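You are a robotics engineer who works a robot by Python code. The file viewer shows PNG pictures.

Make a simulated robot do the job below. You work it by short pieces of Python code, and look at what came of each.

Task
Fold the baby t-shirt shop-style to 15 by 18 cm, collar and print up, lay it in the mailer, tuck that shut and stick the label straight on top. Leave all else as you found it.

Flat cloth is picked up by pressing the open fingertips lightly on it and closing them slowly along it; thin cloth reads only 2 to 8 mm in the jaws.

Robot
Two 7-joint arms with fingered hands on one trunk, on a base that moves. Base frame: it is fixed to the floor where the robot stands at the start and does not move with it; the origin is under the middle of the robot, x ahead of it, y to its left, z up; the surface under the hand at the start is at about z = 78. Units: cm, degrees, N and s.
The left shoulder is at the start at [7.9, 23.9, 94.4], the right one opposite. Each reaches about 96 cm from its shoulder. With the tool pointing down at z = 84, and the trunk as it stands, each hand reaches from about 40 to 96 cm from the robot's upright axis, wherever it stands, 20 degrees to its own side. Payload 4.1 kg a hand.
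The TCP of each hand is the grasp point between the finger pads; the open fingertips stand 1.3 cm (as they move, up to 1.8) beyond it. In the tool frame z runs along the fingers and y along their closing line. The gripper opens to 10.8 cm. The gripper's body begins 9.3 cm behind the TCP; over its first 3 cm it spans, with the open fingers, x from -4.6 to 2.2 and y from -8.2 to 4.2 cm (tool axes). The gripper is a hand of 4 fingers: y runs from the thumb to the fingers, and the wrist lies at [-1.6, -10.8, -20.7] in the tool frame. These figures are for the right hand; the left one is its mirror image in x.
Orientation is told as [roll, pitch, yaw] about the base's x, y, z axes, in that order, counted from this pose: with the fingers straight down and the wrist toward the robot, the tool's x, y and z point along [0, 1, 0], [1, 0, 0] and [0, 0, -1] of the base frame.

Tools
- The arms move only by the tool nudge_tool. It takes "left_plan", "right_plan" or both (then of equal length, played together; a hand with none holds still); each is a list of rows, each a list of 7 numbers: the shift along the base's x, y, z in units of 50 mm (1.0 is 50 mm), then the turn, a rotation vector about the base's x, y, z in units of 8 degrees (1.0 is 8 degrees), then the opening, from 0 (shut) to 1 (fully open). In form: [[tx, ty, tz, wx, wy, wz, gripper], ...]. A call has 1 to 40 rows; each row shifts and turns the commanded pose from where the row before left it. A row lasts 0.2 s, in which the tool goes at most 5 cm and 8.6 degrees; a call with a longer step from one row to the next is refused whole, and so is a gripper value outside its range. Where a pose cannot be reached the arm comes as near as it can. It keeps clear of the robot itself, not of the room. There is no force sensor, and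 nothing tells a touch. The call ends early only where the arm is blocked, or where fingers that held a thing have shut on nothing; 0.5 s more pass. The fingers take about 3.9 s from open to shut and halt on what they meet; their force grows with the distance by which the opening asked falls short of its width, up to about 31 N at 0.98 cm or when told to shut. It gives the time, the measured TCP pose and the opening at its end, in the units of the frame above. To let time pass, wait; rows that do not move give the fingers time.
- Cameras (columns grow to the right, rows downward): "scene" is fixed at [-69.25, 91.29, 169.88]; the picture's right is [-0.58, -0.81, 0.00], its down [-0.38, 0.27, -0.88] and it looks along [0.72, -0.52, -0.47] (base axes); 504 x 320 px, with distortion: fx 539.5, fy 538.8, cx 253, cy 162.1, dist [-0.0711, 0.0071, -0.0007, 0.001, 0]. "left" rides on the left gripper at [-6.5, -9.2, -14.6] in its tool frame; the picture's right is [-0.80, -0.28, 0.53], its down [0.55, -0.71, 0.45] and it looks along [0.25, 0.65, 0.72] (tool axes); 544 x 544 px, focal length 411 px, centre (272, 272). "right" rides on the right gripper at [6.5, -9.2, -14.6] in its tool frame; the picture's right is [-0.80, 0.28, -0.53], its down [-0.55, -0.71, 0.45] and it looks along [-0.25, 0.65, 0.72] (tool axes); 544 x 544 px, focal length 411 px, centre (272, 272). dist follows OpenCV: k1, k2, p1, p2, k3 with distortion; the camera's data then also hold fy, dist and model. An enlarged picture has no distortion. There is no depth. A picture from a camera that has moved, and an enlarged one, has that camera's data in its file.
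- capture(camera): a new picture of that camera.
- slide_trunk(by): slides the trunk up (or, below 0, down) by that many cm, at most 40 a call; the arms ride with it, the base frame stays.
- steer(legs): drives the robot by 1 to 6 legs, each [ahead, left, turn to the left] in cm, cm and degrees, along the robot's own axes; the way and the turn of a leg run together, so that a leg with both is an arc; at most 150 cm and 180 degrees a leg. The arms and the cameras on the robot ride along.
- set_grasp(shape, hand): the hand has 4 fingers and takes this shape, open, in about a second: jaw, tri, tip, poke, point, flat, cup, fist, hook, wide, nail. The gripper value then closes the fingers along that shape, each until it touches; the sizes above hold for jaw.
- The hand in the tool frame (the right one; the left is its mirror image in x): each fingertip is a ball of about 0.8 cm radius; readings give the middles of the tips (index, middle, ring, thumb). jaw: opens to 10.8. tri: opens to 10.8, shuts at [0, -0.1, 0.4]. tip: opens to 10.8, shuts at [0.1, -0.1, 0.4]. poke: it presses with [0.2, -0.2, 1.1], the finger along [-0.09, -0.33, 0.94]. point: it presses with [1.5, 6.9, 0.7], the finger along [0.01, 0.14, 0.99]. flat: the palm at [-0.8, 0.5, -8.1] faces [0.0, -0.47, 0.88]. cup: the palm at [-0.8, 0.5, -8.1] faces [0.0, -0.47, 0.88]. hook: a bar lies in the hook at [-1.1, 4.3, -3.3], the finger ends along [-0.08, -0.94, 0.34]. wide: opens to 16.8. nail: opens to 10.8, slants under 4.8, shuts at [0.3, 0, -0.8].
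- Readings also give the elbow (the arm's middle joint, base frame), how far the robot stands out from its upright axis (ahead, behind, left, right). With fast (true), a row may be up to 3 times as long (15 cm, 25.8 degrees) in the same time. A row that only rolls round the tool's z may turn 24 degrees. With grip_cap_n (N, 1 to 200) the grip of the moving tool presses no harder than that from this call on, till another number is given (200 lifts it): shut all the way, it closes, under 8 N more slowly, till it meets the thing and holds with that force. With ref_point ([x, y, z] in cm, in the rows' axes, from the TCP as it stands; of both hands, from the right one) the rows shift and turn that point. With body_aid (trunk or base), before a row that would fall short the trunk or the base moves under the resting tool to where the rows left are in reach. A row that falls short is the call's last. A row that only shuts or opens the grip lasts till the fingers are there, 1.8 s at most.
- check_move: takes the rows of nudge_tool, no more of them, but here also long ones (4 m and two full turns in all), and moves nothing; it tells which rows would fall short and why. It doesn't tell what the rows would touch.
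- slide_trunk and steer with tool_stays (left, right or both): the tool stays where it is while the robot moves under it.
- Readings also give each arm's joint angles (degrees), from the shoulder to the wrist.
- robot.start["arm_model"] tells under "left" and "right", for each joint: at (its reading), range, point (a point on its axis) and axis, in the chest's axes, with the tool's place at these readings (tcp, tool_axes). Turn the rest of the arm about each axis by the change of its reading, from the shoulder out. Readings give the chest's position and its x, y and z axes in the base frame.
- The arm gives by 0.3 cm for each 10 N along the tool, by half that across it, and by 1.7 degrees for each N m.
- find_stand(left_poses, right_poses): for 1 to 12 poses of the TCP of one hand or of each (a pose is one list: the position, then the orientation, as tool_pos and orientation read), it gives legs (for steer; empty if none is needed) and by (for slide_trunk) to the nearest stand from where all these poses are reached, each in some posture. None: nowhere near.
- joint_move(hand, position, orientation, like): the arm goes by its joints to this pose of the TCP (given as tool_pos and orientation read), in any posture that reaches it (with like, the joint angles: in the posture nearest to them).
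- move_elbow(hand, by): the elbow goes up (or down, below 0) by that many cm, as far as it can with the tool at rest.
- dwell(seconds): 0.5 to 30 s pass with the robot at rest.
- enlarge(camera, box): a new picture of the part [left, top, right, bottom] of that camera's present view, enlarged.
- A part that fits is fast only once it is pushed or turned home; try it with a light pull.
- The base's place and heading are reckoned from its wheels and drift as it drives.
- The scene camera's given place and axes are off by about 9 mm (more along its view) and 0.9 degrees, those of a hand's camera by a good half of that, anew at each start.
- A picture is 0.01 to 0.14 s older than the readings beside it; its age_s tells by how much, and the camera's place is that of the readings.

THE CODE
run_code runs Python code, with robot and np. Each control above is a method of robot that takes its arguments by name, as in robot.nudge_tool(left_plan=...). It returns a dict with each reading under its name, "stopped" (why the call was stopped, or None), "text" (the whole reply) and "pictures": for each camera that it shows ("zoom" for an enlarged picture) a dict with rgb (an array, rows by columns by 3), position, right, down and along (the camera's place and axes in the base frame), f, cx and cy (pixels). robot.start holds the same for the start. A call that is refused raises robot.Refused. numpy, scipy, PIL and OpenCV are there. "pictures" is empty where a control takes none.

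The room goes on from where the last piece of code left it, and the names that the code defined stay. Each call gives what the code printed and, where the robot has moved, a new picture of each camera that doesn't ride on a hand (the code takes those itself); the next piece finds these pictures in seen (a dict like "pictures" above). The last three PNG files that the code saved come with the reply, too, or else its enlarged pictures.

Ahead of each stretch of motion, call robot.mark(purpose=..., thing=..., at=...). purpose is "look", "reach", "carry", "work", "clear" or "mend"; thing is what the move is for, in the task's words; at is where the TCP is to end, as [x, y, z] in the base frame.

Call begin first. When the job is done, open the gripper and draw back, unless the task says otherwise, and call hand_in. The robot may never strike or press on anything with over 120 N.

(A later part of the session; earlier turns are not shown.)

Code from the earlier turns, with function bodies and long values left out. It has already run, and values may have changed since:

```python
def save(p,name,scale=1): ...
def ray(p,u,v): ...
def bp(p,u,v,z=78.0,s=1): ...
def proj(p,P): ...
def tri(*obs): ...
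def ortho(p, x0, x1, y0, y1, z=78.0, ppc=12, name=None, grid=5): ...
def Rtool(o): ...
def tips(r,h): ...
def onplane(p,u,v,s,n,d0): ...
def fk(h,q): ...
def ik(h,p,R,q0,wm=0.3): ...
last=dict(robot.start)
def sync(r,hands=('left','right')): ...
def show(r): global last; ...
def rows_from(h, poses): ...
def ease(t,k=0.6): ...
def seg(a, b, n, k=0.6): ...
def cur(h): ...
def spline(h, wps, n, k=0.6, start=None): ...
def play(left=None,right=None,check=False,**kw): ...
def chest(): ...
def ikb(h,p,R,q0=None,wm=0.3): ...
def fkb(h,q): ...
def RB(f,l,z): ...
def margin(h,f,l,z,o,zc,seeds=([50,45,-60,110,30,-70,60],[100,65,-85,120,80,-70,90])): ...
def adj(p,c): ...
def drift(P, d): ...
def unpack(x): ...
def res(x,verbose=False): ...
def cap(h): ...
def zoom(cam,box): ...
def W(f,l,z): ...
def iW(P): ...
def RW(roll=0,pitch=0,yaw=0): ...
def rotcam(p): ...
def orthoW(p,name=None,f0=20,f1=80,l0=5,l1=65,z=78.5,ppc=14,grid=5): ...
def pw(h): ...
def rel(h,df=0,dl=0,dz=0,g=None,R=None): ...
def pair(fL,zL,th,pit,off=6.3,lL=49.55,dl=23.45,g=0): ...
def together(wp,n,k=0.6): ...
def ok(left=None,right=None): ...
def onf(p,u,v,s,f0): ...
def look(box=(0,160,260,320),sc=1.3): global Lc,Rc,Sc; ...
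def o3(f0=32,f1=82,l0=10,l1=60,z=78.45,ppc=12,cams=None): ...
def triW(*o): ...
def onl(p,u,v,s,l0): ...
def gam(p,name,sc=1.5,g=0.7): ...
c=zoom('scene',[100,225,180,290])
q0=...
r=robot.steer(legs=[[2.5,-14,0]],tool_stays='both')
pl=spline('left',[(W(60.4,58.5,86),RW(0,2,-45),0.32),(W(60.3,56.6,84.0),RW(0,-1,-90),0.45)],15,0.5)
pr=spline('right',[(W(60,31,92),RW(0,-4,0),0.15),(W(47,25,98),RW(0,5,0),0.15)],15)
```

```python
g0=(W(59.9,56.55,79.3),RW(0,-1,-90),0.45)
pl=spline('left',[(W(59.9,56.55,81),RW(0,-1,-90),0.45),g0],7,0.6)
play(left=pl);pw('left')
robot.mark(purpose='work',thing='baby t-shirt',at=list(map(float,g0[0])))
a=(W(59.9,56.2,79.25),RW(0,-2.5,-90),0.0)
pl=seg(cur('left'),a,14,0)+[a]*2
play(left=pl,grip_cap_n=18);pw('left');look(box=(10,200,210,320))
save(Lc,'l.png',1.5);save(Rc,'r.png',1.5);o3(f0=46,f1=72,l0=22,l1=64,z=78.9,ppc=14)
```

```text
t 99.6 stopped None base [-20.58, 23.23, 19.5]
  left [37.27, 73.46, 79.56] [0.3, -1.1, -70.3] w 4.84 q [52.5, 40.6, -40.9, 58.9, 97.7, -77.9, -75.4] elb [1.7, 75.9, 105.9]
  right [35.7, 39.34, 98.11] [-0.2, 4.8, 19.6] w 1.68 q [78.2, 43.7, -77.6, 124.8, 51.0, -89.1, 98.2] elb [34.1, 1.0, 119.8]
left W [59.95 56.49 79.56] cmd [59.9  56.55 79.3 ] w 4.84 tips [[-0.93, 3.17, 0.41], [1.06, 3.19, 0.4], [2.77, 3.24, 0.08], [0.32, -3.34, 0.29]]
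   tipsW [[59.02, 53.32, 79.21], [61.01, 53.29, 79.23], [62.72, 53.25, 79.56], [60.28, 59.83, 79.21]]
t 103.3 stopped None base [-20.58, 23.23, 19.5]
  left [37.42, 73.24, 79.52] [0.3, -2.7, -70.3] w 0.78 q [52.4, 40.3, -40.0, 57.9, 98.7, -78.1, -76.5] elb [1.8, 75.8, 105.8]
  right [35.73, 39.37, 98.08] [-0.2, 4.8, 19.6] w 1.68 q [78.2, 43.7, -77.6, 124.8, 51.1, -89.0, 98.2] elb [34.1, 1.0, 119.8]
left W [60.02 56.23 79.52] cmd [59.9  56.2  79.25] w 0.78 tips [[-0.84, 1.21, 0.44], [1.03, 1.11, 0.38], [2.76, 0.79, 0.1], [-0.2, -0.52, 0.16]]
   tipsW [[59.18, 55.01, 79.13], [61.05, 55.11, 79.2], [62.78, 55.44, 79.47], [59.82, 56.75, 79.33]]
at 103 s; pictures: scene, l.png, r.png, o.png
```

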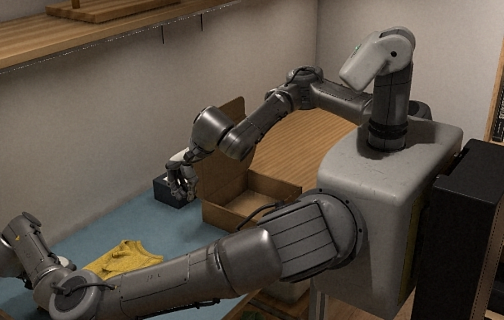

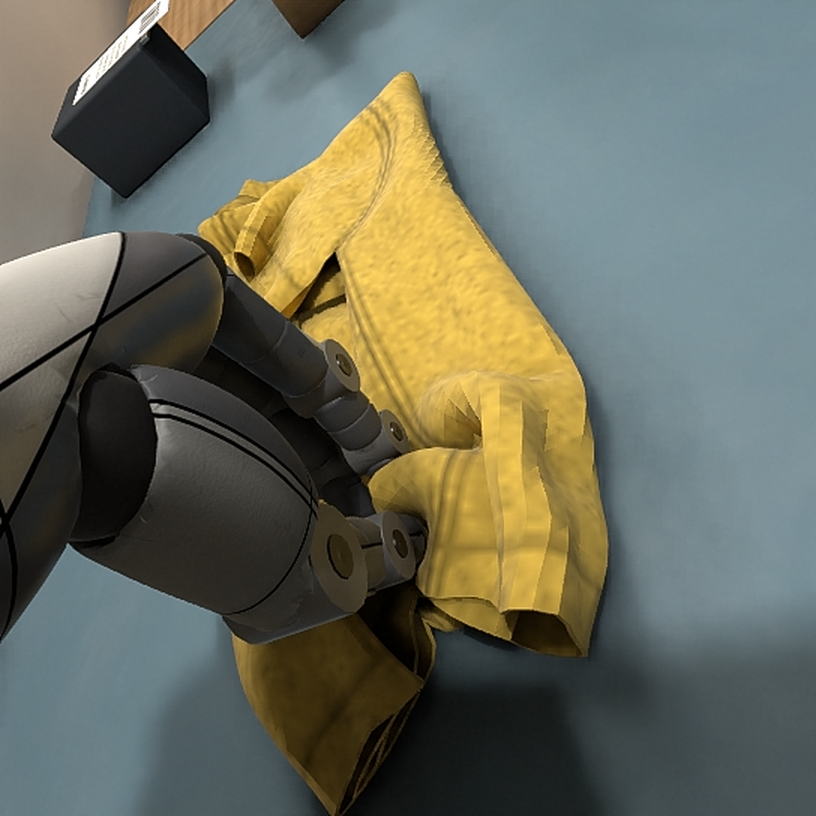

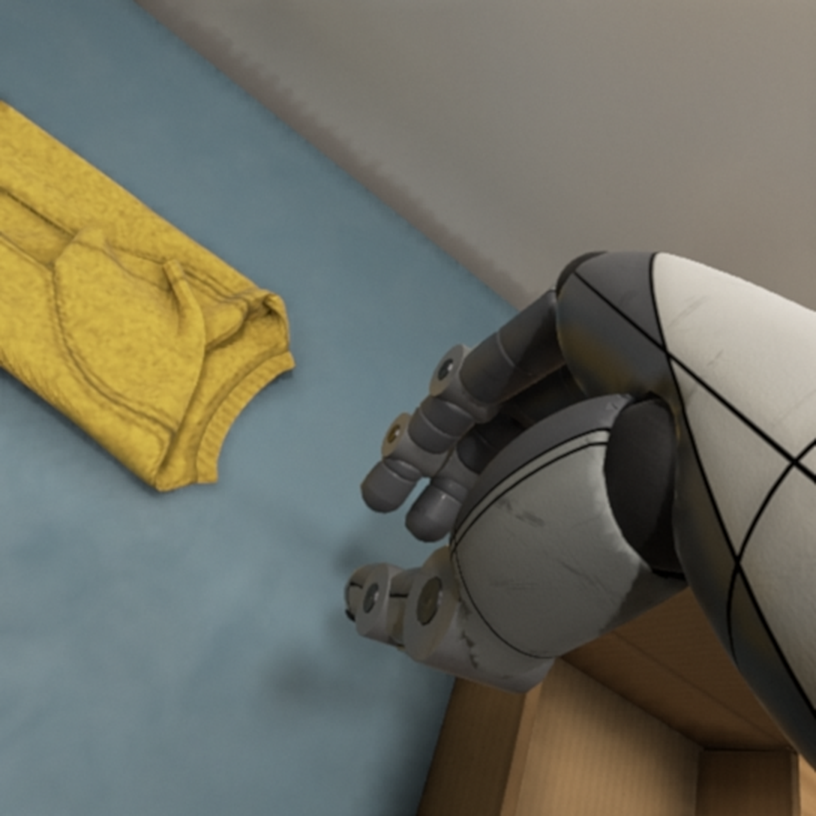

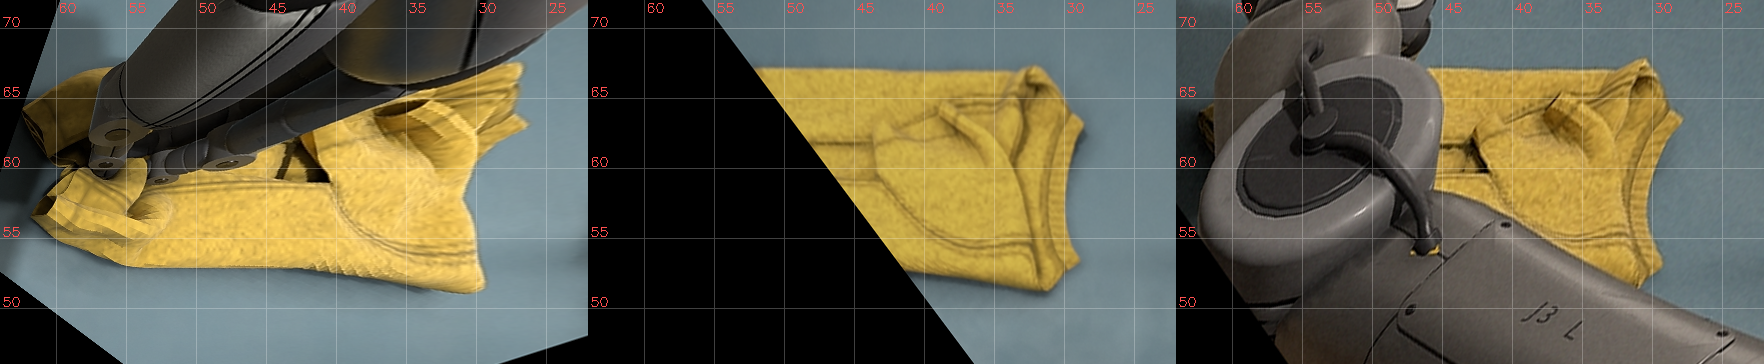

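```python
pl=spline('left',[(W(59.9,55.5,82.2),RW(0,0,-90),0),(W(59.8,52.3,86.0),RW(0,6,-90),0),(W(59.7,46.5,88.0),RW(0,15,-90),0)],12,0.5)
robot.mark(purpose='work',thing='baby t-shirt',at=list(map(float,W(59.6,39.3,82.5))))
if ok(pl):
    play(left=pl);pw('left');look(box=(10,200,210,320))
    save(Lc,'l.png',1.5);save(Rc,'r.png',1.5);save(Sc,'z2.png',2)
```

```text
t 106.2 stopped None base [-20.58, 23.23, 19.5]
  left [40.45, 63.98, 88.02] [-0.1, 14.9, -70.2] w 0.66 q [62.1, 39.1, -51.2, 77.6, 85.8, -81.0, -46.1] elb [5.8, 74.5, 110.2]
  right [35.77, 39.35, 98.06] [-0.2, 4.8, 19.7] w 1.68 q [78.3, 43.8, -77.5, 124.9, 51.2, -89.2, 98.2] elb [34.1, 1.0, 119.8]
left W [59.73 46.5  88.02] cmd [59.7 46.5 88. ] w 0.66 tips [[-0.84, 1.21, 0.44], [0.98, 1.02, 0.33], [2.81, 0.54, 0.08], [-0.2, -0.52, 0.16]]
   tipsW [[58.89, 45.44, 87.29], [60.71, 45.6, 87.44], [62.54, 46.0, 87.8], [59.53, 47.04, 88.0]]
at 107 s; pictures: scene, l.png, r.png, z2.png
```

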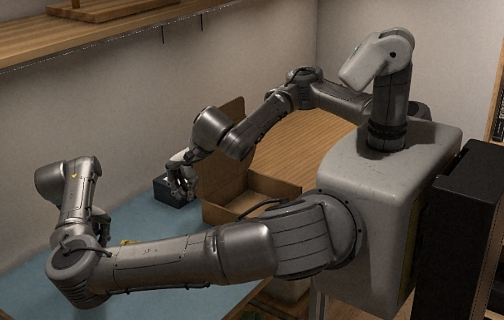

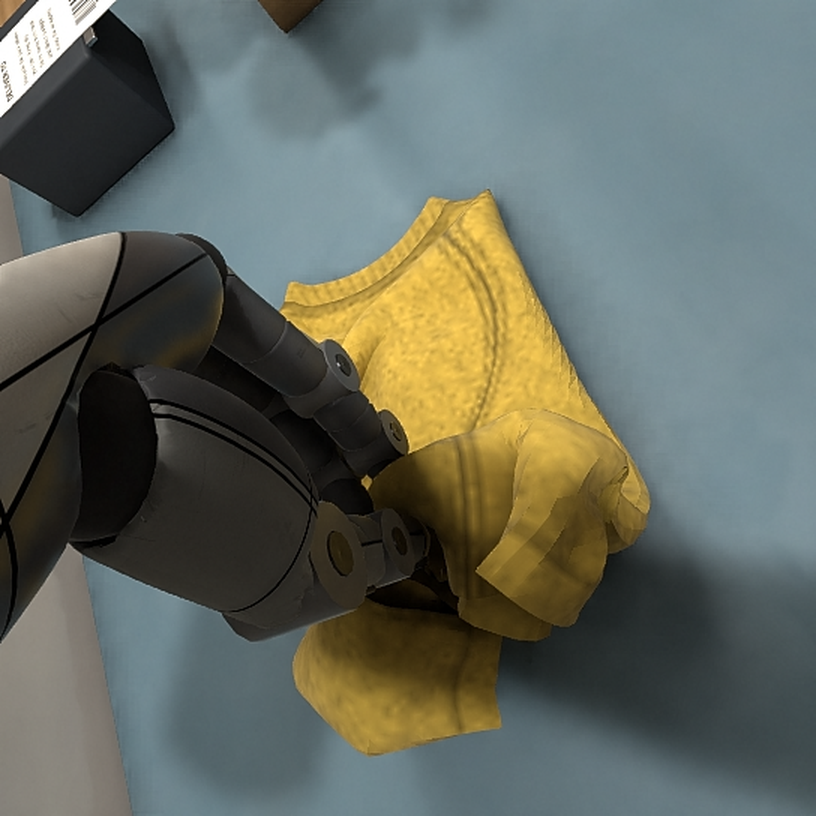

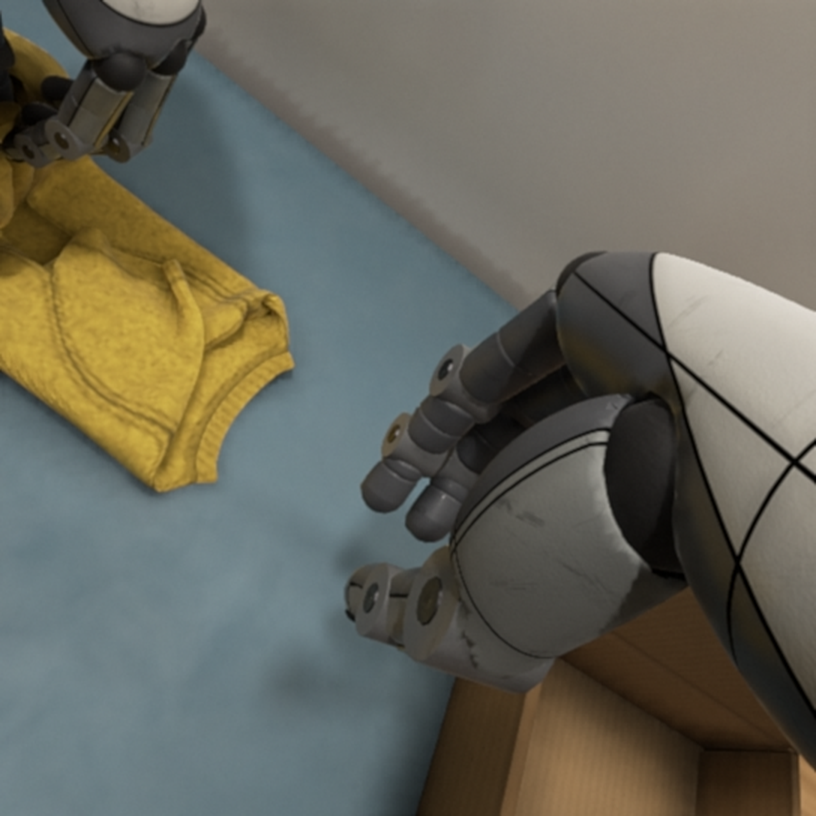

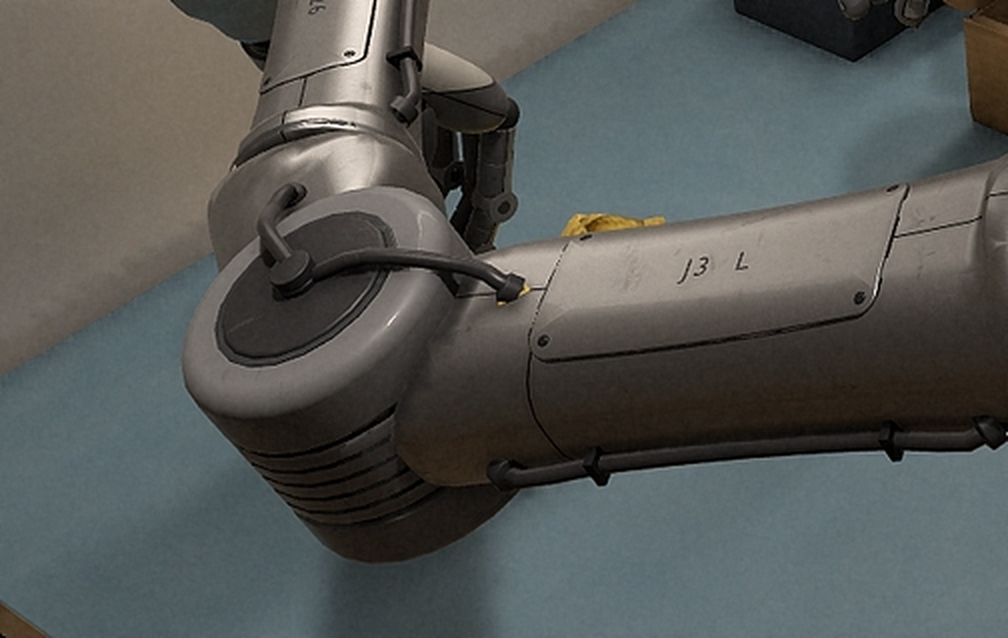

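```python
pl=spline('left',[(W(59.6,42.3,86.6),RW(0,23,-90),0),(W(59.6,39.0,83.4),RW(0,30,-90),0)],9,0.5)
pr=spline('right',[(W(46,28,98),RW(0,5,18),0.15)],9)
if ok(pl,pr):
    play(left=pl,right=pr);pw('left');look(box=(10,200,210,320))
    save(Lc,'l.png',1.5);save(Rc,'r.png',1.5);o3(f0=46,f1=72,l0=22,l1=56,z=79.3,ppc=20,cams=[Lc,Rc])
```

```text
t 109.2 stopped None base [-20.58, 23.23, 19.5]
  left [42.91, 56.81, 83.45] [0.3, 29.7, -70.1] w 0.59 q [67.5, 26.1, -63.3, 70.0, 74.9, -82.2, -36.6] elb [11.5, 66.91, 109.6]
  right [33.82, 41.85, 98.09] [-0.2, 5.1, 37.4] w 1.68 q [79.3, 43.5, -78.3, 124.7, 51.7, -79.3, 83.7] elb [34.1, 1.4, 120.2]
left W [59.62 38.92 83.45] cmd [59.6 39.  83.4] w 0.59 tips [[-0.84, 1.21, 0.44], [0.98, 1.02, 0.33], [2.81, 0.54, 0.08], [-0.2, -0.52, 0.16]]
   tipsW [[58.78, 38.08, 82.46], [60.6, 38.19, 82.66], [62.43, 38.48, 83.13], [59.42, 39.45, 83.57]]
at 109 s; pictures: scene, l.png, r.png, o.png
```

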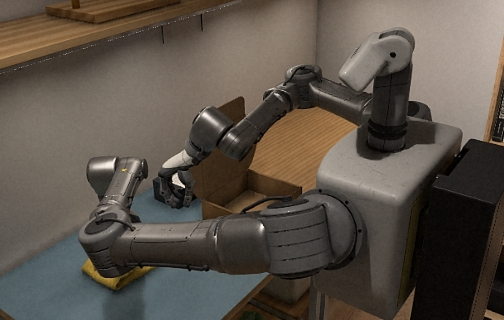

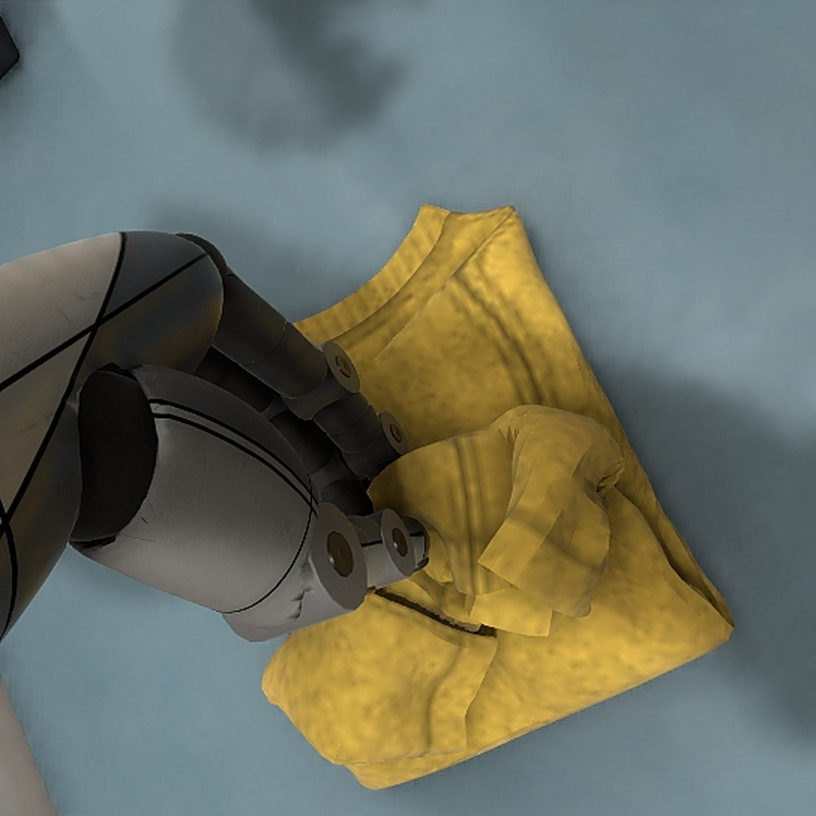

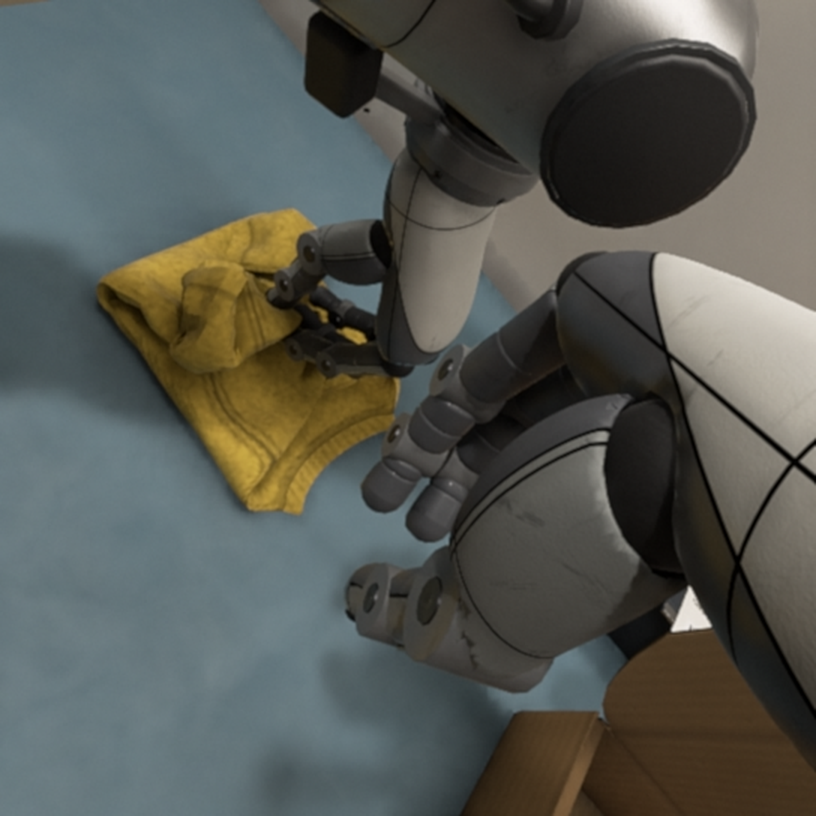

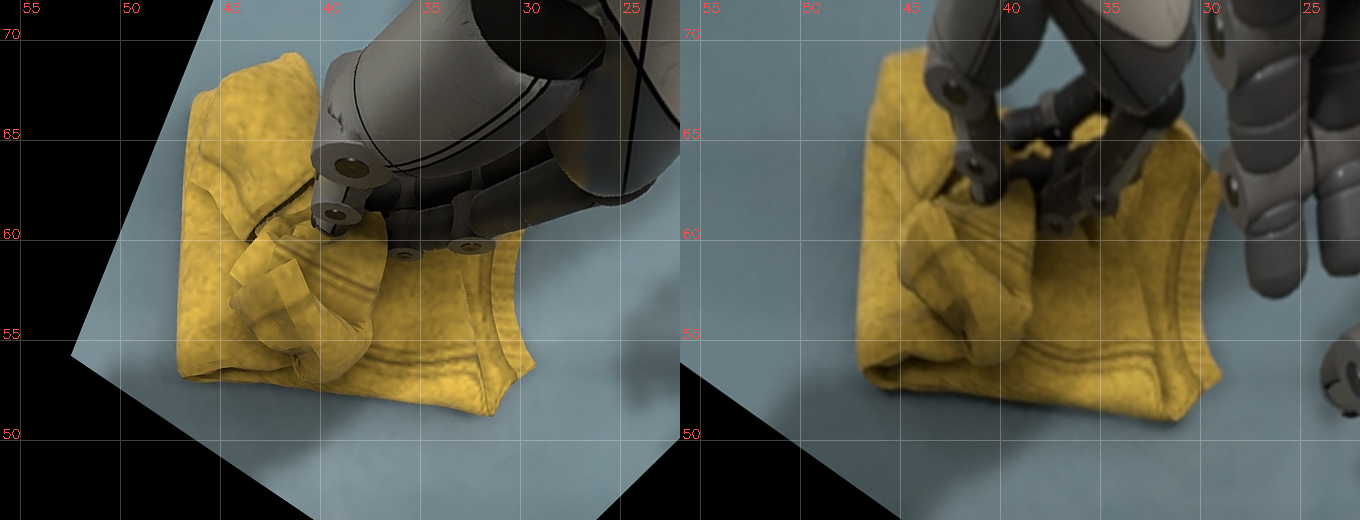

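```python
a=(W(59.6,38.8,82.7),RW(0,26,-90),0)
b=(W(59.6,37.2,82.7),RW(0,10,-90),0.22)
pl=seg(cur('left'),a,2,0)+seg(a,b,7,0)
pl+=spline('left',[(W(59.6,34,82.5),RW(0,-6,-90),0.22),(W(59.6,30,82.2),RW(0,-12,-90),0.22),(W(59.6,29.2,84),RW(0,-10,-90),0.22),(W(59.6,34,89),RW(0,8,-90),0.22)],17,0.3,start=b)
if ok(pl):
    play(left=pl);pw('left');look(box=(10,200,210,320))
    save(Lc,'l.png',1.5);save(Rc,'r.png',1.5);o3(f0=46,f1=72,l0=22,l1=56,z=79.3,ppc=20,cams=[Lc,Rc])
```

```text
t 115.1 stopped None base [-20.58, 23.23, 19.5]
  left [44.64, 52.08, 89.09] [0.0, 7.7, -70.3] w 2.26 q [65.2, 29.6, -51.5, 75.3, 85.8, -76.0, -40.0] elb [9.9, 69.3, 109.5]
  right [33.82, 41.85, 98.08] [-0.1, 5.1, 37.4] w 1.68 q [79.3, 43.5, -78.3, 124.7, 51.7, -79.3, 83.7] elb [34.1, 1.4, 120.2]
left W [59.64 33.88 89.09] cmd [59.6 34.  89. ] w 2.26 tips [[-0.85, 1.94, 0.36], [0.94, 1.99, 0.36], [2.71, 2.03, 0.12], [0.08, -1.98, 0.27]]
   tipsW [[58.79, 32.01, 88.47], [60.58, 31.95, 88.47], [62.35, 31.88, 88.7], [59.73, 35.88, 89.09]]
at 115 s; pictures: scene, l.png, r.png, o.png
```

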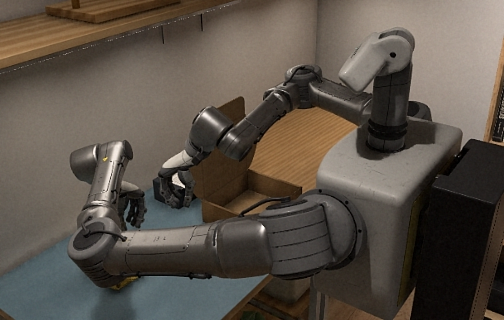

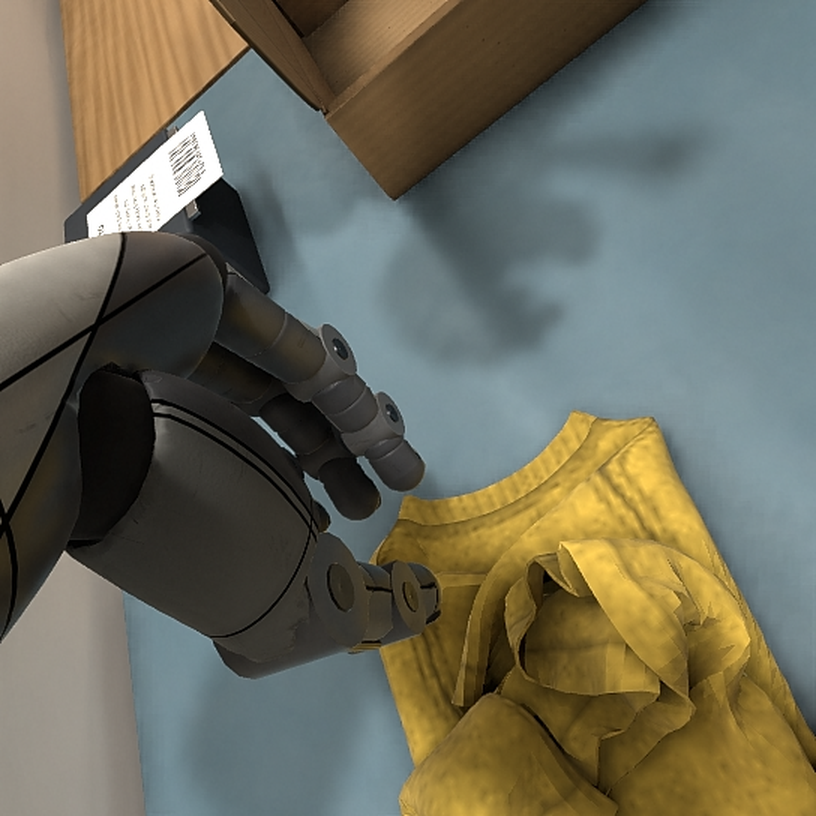

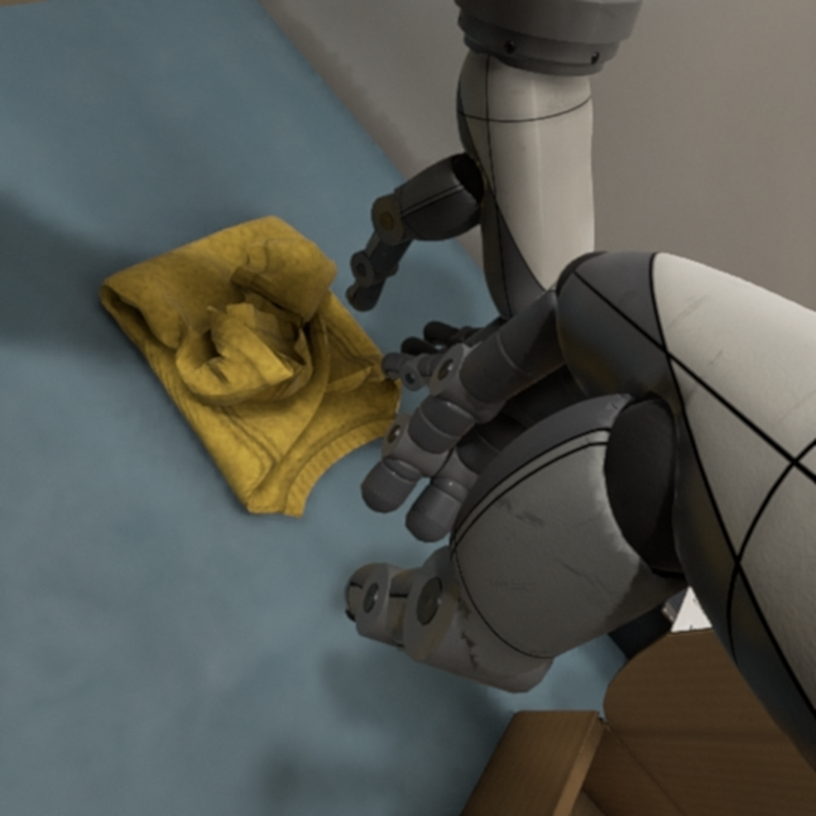

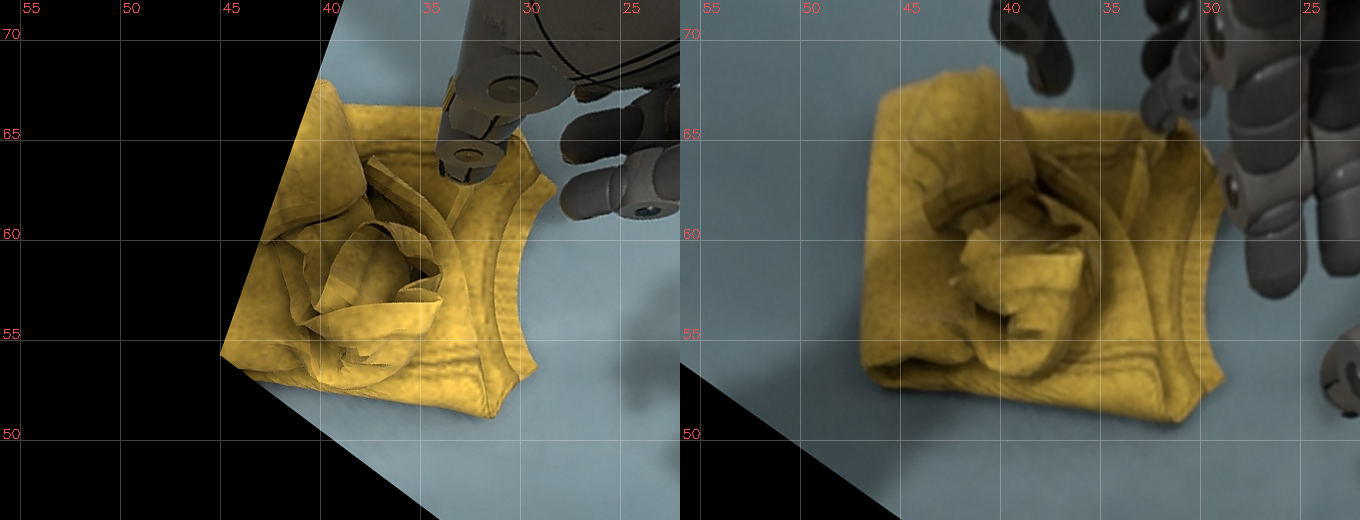

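```python
a=zoom('left',[255,310,544,544]);gam(a,'l.png',2,0.75)
b=zoom('right',[55,130,265,340]);gam(b,'r.png',2,0.75)
```

```text
at 115 s; pictures: l.png, r.png
```

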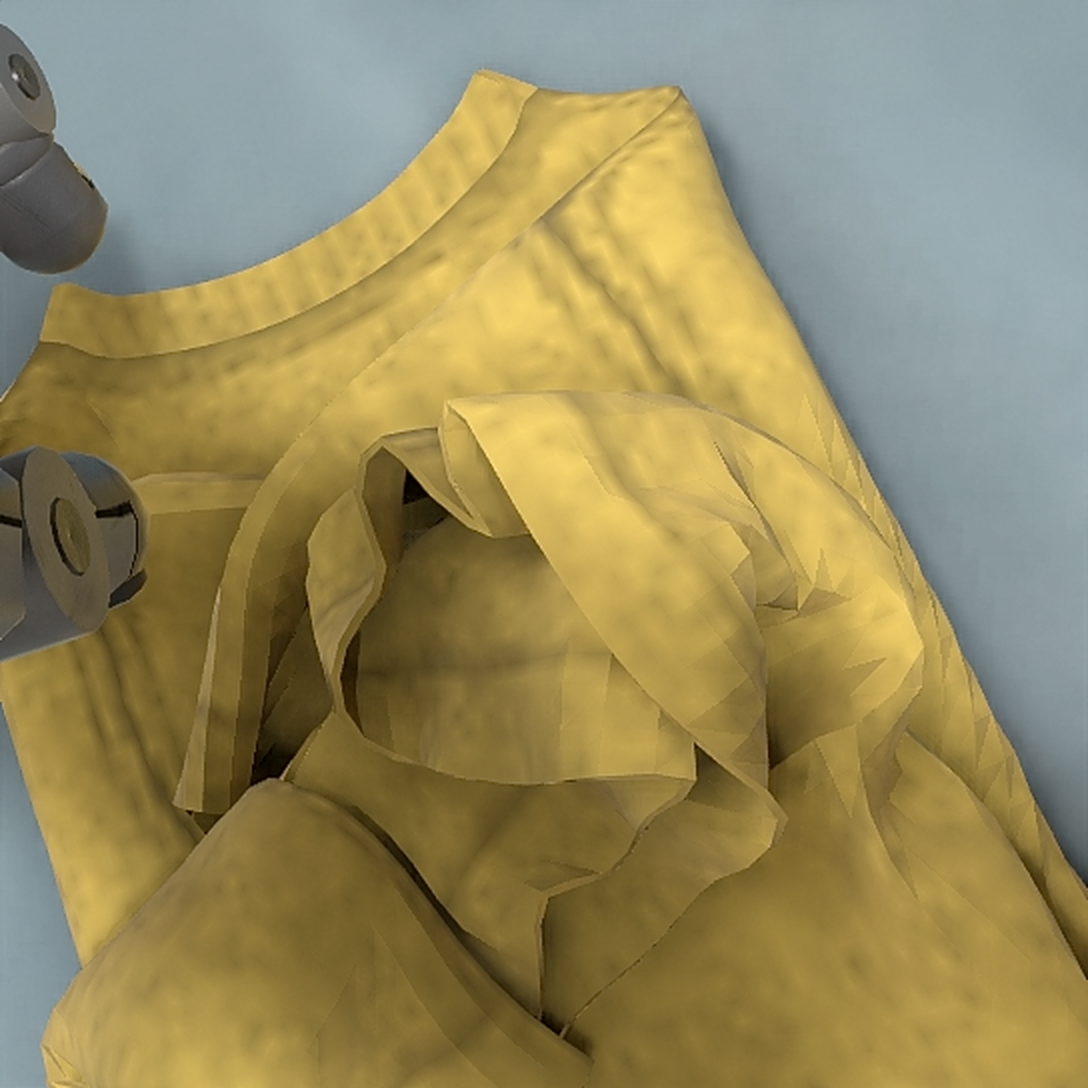

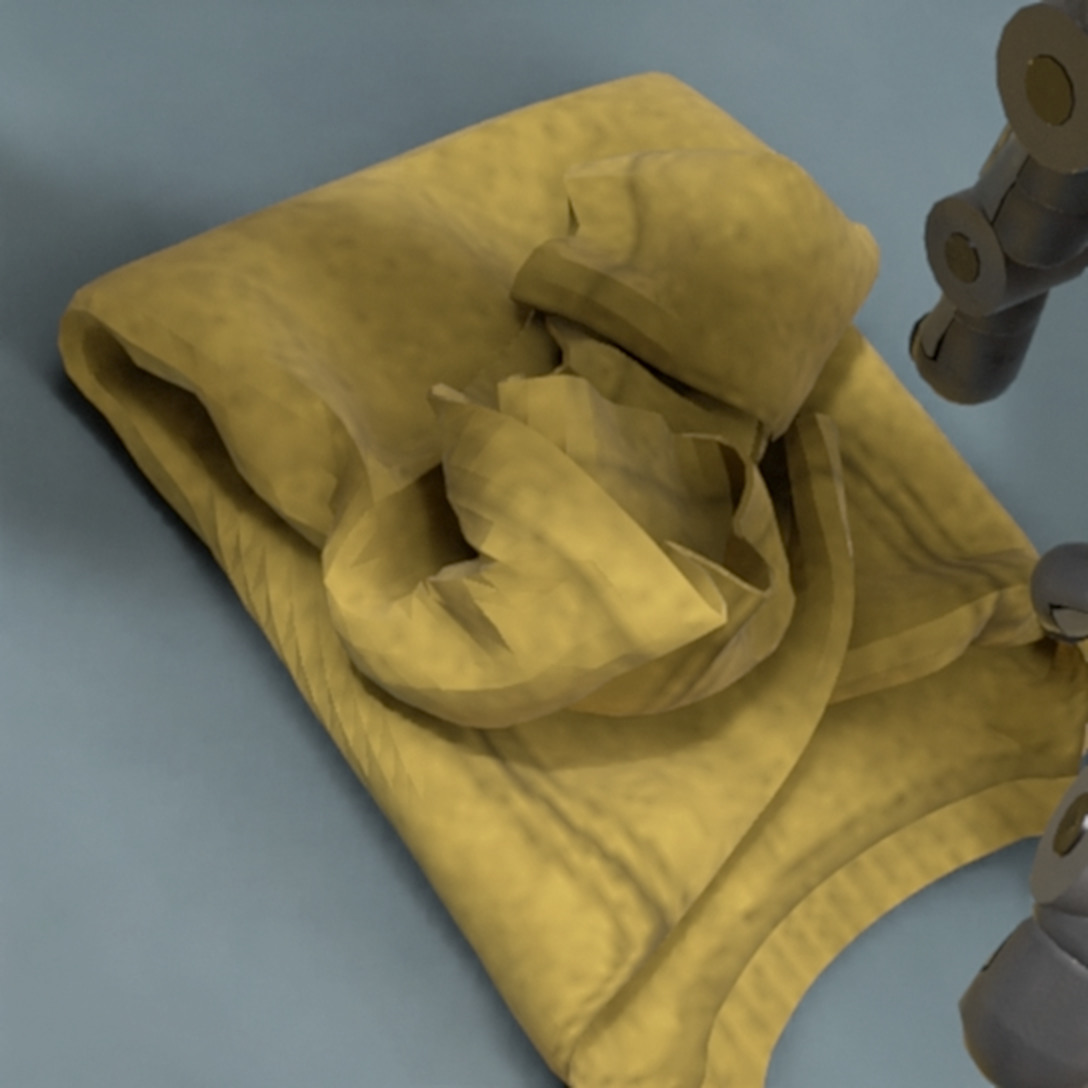

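```python
for n,u,v in (('near corner',(449,402),(724,622)),('front kink',(783,815),(436,388)),('back corner',(694,778),(503,382)),('far corner',(590,1062),(513,295)),('far crease in',(272,780),(775,435)),('far crease out',(47,1040),(868,230)),('near crease',(920,655),(325,575)),('near ridge',(385,437),(770,590)),('flap',(490,535),(668,543)),('mid hem',(545,895),(565,365)),('sleeve tip',(175,803),(820,413)),('shoulder',(680,88),(570,1075))):
    print(n,triW((a,*u,2),(b,*v,2)))
```

```text
near corner (array([56.21, 35.3 , 83.99]), [0.0, 0.0])
front kink (array([55.27, 41.16, 83.53]), [0.03, 0.03])
back corner (array([55.84, 40.48, 84.27]), [0.02, 0.02])
far corner (array([59.3 , 42.68, 81.08]), [0.01, 0.01])
far crease in (array([61.89, 37.95, 80.89]), [0.02, 0.02])
far crease out (array([65.86, 39.89, 82.48]), [0.12, 0.12])
near crease (array([53.  , 40.21, 80.76]), [0.02, 0.02])
near ridge (array([57.22, 35.28, 84.1 ]), [0.03, 0.03])
flap (array([56.67, 36.96, 83.57]), [0.0, 0.0])
mid hem (array([58.62, 40.85, 81.88]), [0.01, 0.01])
sleeve tip (array([63.42, 37.72, 80.7 ]), [0.19, 0.19])
shoulder (array([51.05, 31.31, 79.2 ]), [0.02, 0.02])
at 115 s; pictures: none, as the robot has not moved
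```

```python
Rg=RW(0,25,-12)
zt_=Rg[:,2]
Pg=W(55.8,36.3,83.1)
pl=spline('left',[(Pg-zt_*4.5+W(0,0,1),RW(0,22,-25),0.25),(Pg-zt_*2.5,Rg,0.25),(Pg,Rg,0.25)],15,0.5)
robot.mark(purpose='mend',thing='baby t-shirt',at=list(map(float,Pg)))
if ok(pl):
    play(left=pl);pw('left');look(box=(10,200,210,320))
    a=zoom('left',[190,220,450,480]);gam(a,'l.png',1.6,0.75)
    b=zoom('right',[55,130,265,340]);gam(b,'r.png',1.6,0.75)
```

```text
t 118.6 stopped None base [-20.58, 23.23, 19.5]
  left [40.23, 52.99, 83.22] [-0.1, 25.1, 7.7] w 2.54 q [59.2, 29.5, -59.5, 86.1, 55.9, -85.0, 50.0] elb [7.8, 69.5, 105.5]
  right [33.79, 41.84, 98.07] [-0.1, 5.1, 37.4] w 1.68 q [79.2, 43.5, -78.3, 124.7, 51.6, -79.3, 83.8] elb [34.1, 1.4, 120.2]
left W [55.8  36.23 83.22] cmd [55.8 36.3 83.1] w 2.54 tips [[-0.87, 1.98, 0.41], [1.05, 2.11, 0.43], [2.8, 2.18, 0.04], [0.12, -2.14, 0.25]]
   tipsW [[57.2, 35.04, 82.01], [57.71, 36.89, 81.93], [58.3, 38.56, 82.25], [53.83, 36.78, 83.9]]
at 120 s; pictures: scene, z2.png, l.png, r.png
```

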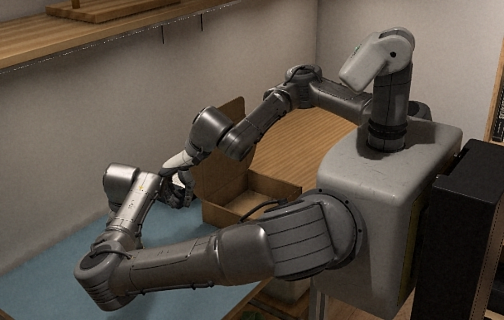

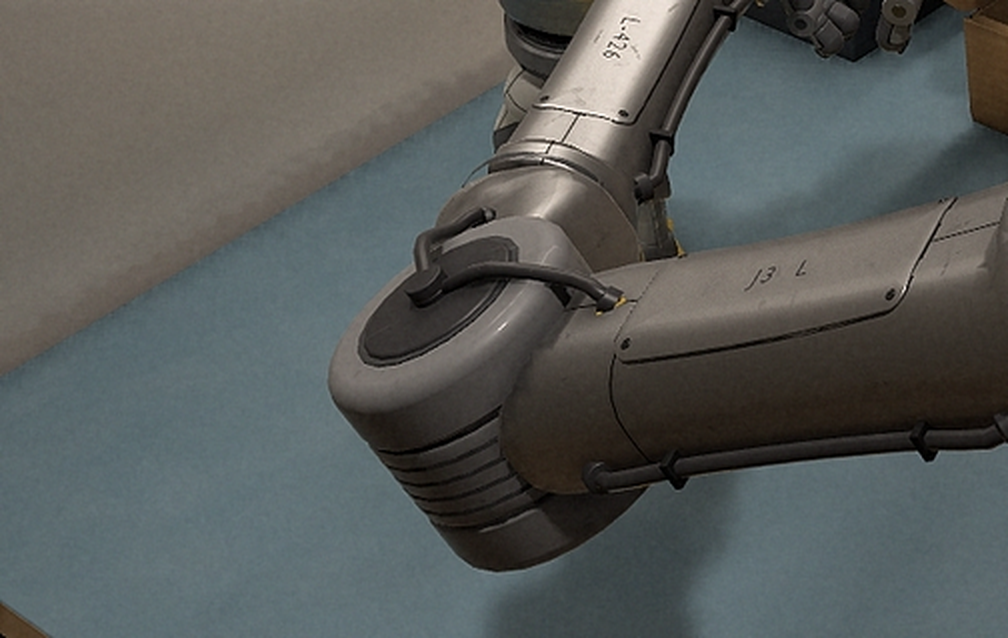

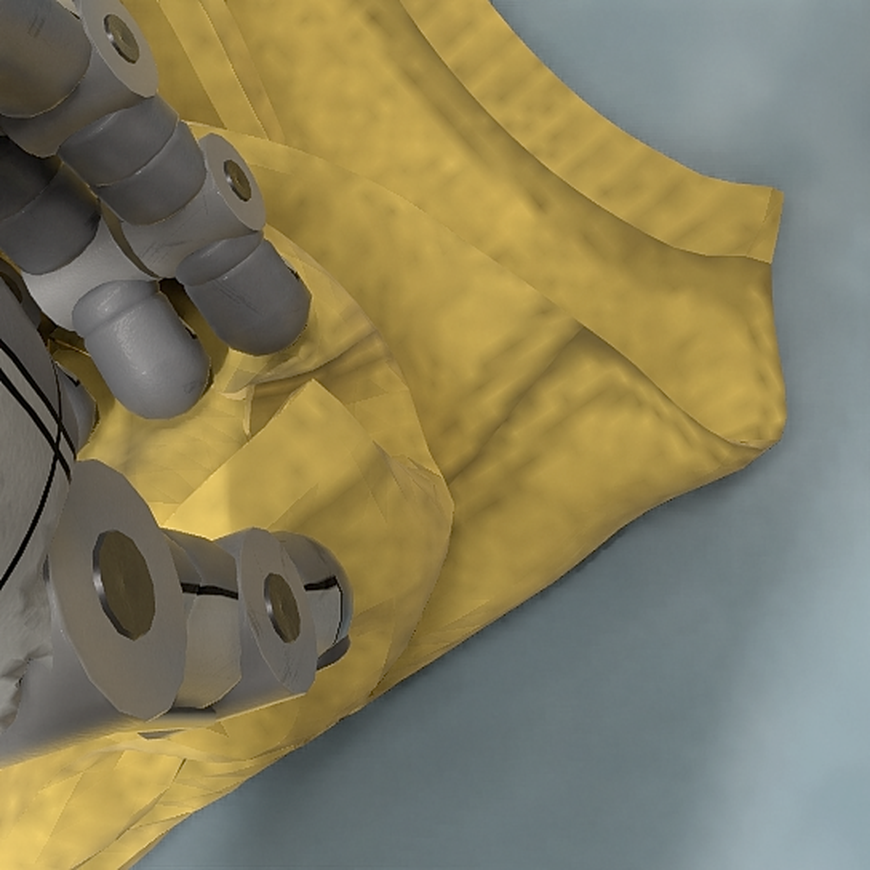

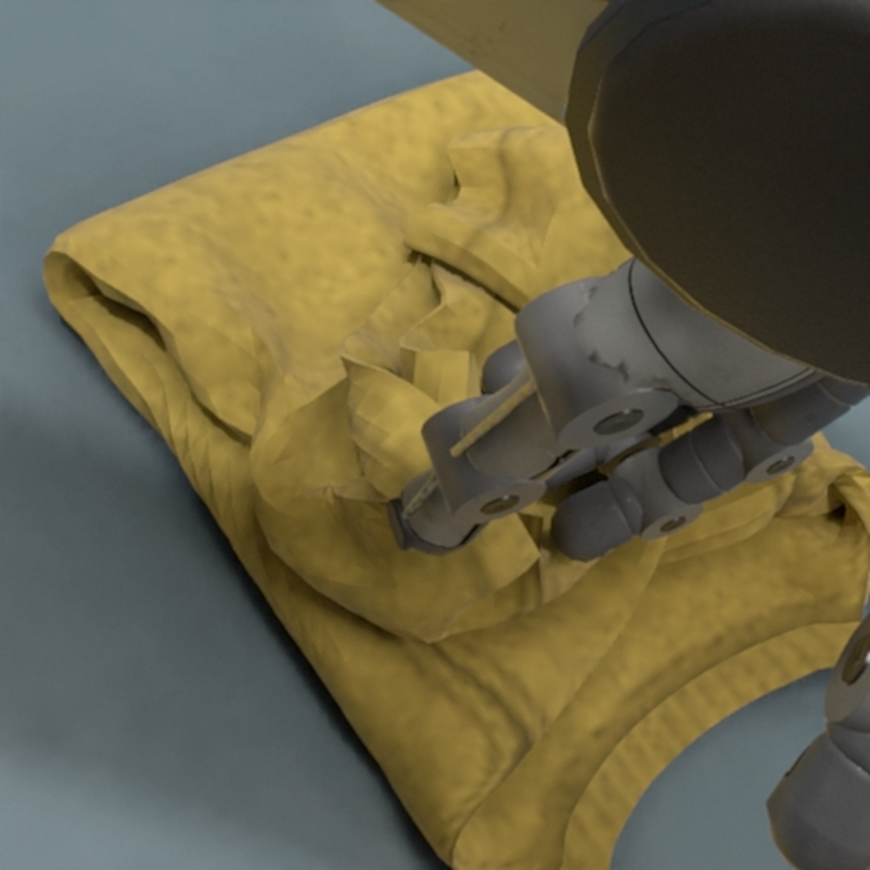

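```python
print(triW((a,315,380,1.6),(b,540,555,1.6)),triW((a,452,505,1.6),(b,432,641,1.6)),triW((a,783,440,1.6),(b,452,866,1.6)))
```

```text
(array([55.88, 35.09, 81.96]), [0.06, 0.06]) (array([53.46, 35.2 , 80.38]), [0.07, 0.07]) (array([51.03, 31.26, 78.98]), [0.01, 0.01])
at 120 s; pictures: none, as the robot has not moved
```

```python
R1_=RW(0,32,-12)
pl=spline('left',[(W(56.1,36.3,82.1),R1_,0.25)],3,0.3)
e=(W(54.9,36.2,81.8),RW(0,35,-12),0.0)
pl+=seg(pl[-1],(W(55.2,36.2,81.9),RW(0,35,-12),0.15),3,0)
pl+=seg(pl[-1],e,5,0)+[e]*2
if ok(pl):
    play(left=pl,grip_cap_n=14);pw('left')
    a=zoom('left',[190,220,450,480]);gam(a,'l.png',1.6,0.75)
    b=zoom('right',[55,130,265,340]);gam(b,'r.png',1.6,0.75)
```

```text
t 126.0 stopped None base [-20.58, 23.23, 19.5]
  left [39.47, 52.53, 81.9] [-0.3, 35.0, 7.5] w 0.66 q [61.6, 25.5, -59.6, 76.4, 63.4, -89.3, 45.0] elb [9.8, 67.1, 106.0]
  right [33.8, 41.82, 98.09] [-0.1, 5.1, 37.9] w 1.68 q [79.2, 43.6, -78.3, 124.7, 51.6, -79.0, 83.3] elb [34.1, 1.3, 120.2]
left W [54.93 36.05 81.9 ] cmd [54.9 36.2 81.8] w 0.66 tips [[-0.8, 1.05, 0.36], [0.92, 0.77, 0.13], [2.81, 0.59, 0.05], [-0.11, -0.42, 0.05]]
   tipsW [[55.4, 35.13, 81.01], [55.67, 36.83, 81.35], [55.96, 38.7, 81.51], [54.54, 36.03, 82.1]]
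at 126 s; pictures: scene, l.png, r.png
```

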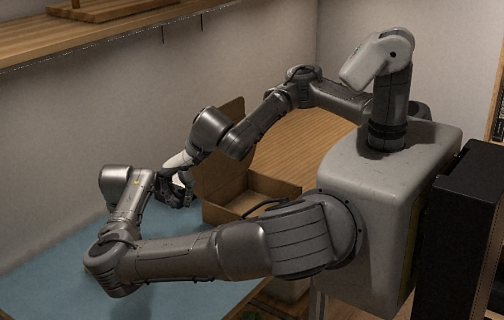

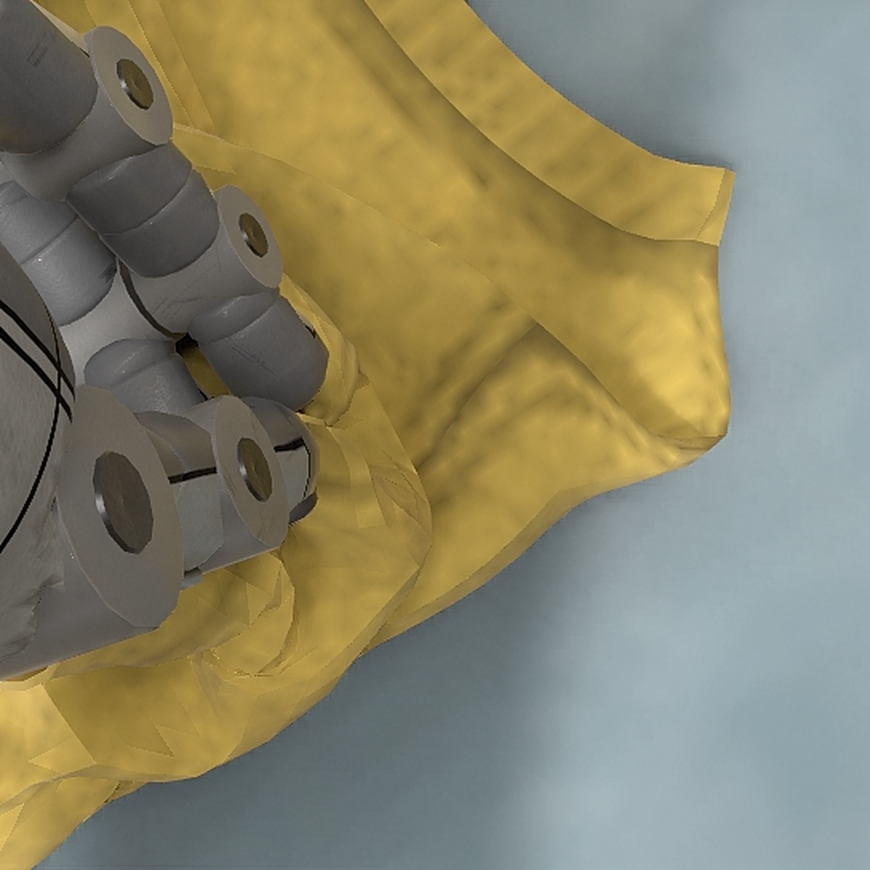

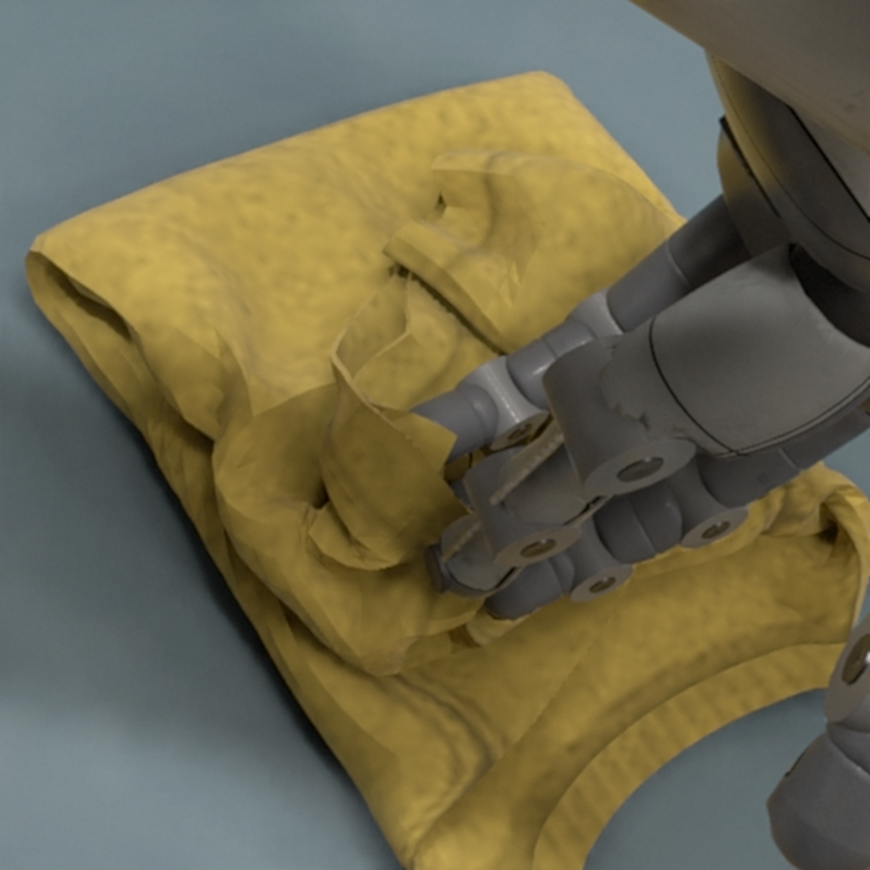

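```python
pl=spline('left',[(W(54.3,35.6,84.3),RW(0,33,-30),0),(W(53.4,34.0,84.3),RW(0,32,-60),0),(W(53.1,33.0,83.0),RW(0,32,-80),0)],14,0.4)
if ok(pl):
    play(left=pl);pw('left')
    a=cap('left');gam(a,'l.png',1.6,0.75)
    b=zoom('right',[55,130,265,340]);gam(b,'r.png',1.6,0.75)
    o3(f0=46,f1=72,l0=22,l1=56,z=79.5,ppc=20,cams=[a,b])
```

```text
left hand would fall short: row 2, 3, 4, 5, 6, 7, 8, 9, 10, 11, 12, 13, 14 (row 2: the arm would meet the other arm; short by 0.4 cm and 2.0 degrees; the last pose is in reach with the trunk moved by -10.0 cm; with body_aid the robot looks for a place from which the rows are in reach)
left fingertips at the last pose, as now bent (base frame): [[38.4, 48.1, 82.2], [39.9, 49.0, 82.4], [41.4, 50.0, 82.6], [38.4, 49.3, 83.2]]
at 126 s; pictures: scene
```

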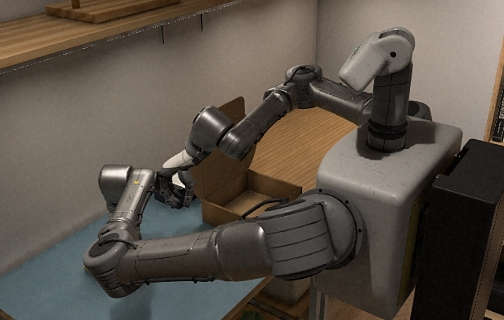

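```python
pl0=spline('left',[(W(54.3,35.6,84.3),RW(0,33,-30),0),(W(53.4,34.0,84.3),RW(0,31,-60),0),(W(53.1,33.0,83.0),RW(0,28,-80),0)],14,0.4)
pl=[cur('left')]*2+pl0
pr=spline('right',[(W(43,17,97),RW(0,0,32),0.15)],7)
if ok(pl,pr):
    play(left=pl,right=pr);pw('left')
    a=cap('left');gam(a,'l.png',1.6,0.75)
    b=cap('right');gam(b,'r.png',1.6,0.75)
    o3(f0=46,f1=72,l0=22,l1=56,z=79.5,ppc=20,cams=[a,b])
```

```text
t 130.4 stopped None base [-20.58, 23.23, 19.5]
  left [38.78, 49.01, 83.04] [0.1, 28.1, -60.4] w 0.62 q [64.6, 26.6, -65.1, 84.9, 70.7, -81.6, -13.2] elb [10.4, 67.4, 107.8]
  right [34.71, 30.47, 97.06] [0.1, 0.1, 51.5] w 1.68 q [69.5, 64.6, -77.9, 136.9, 44.8, -62.0, 66.6] elb [30.1, -13.2, 120.4]
left W [53.09 32.98 83.04] cmd [53.1 33.  83. ] w 0.62 tips [[-0.85, 0.98, 0.47], [0.92, 0.77, 0.13], [2.81, 0.59, 0.05], [-0.11, -0.42, 0.05]]
   tipsW [[52.36, 32.2, 82.16], [54.1, 32.52, 82.56], [55.94, 32.96, 82.72], [52.91, 33.35, 83.19]]
at 130 s; pictures: scene, l.png, r.png, o.png
```

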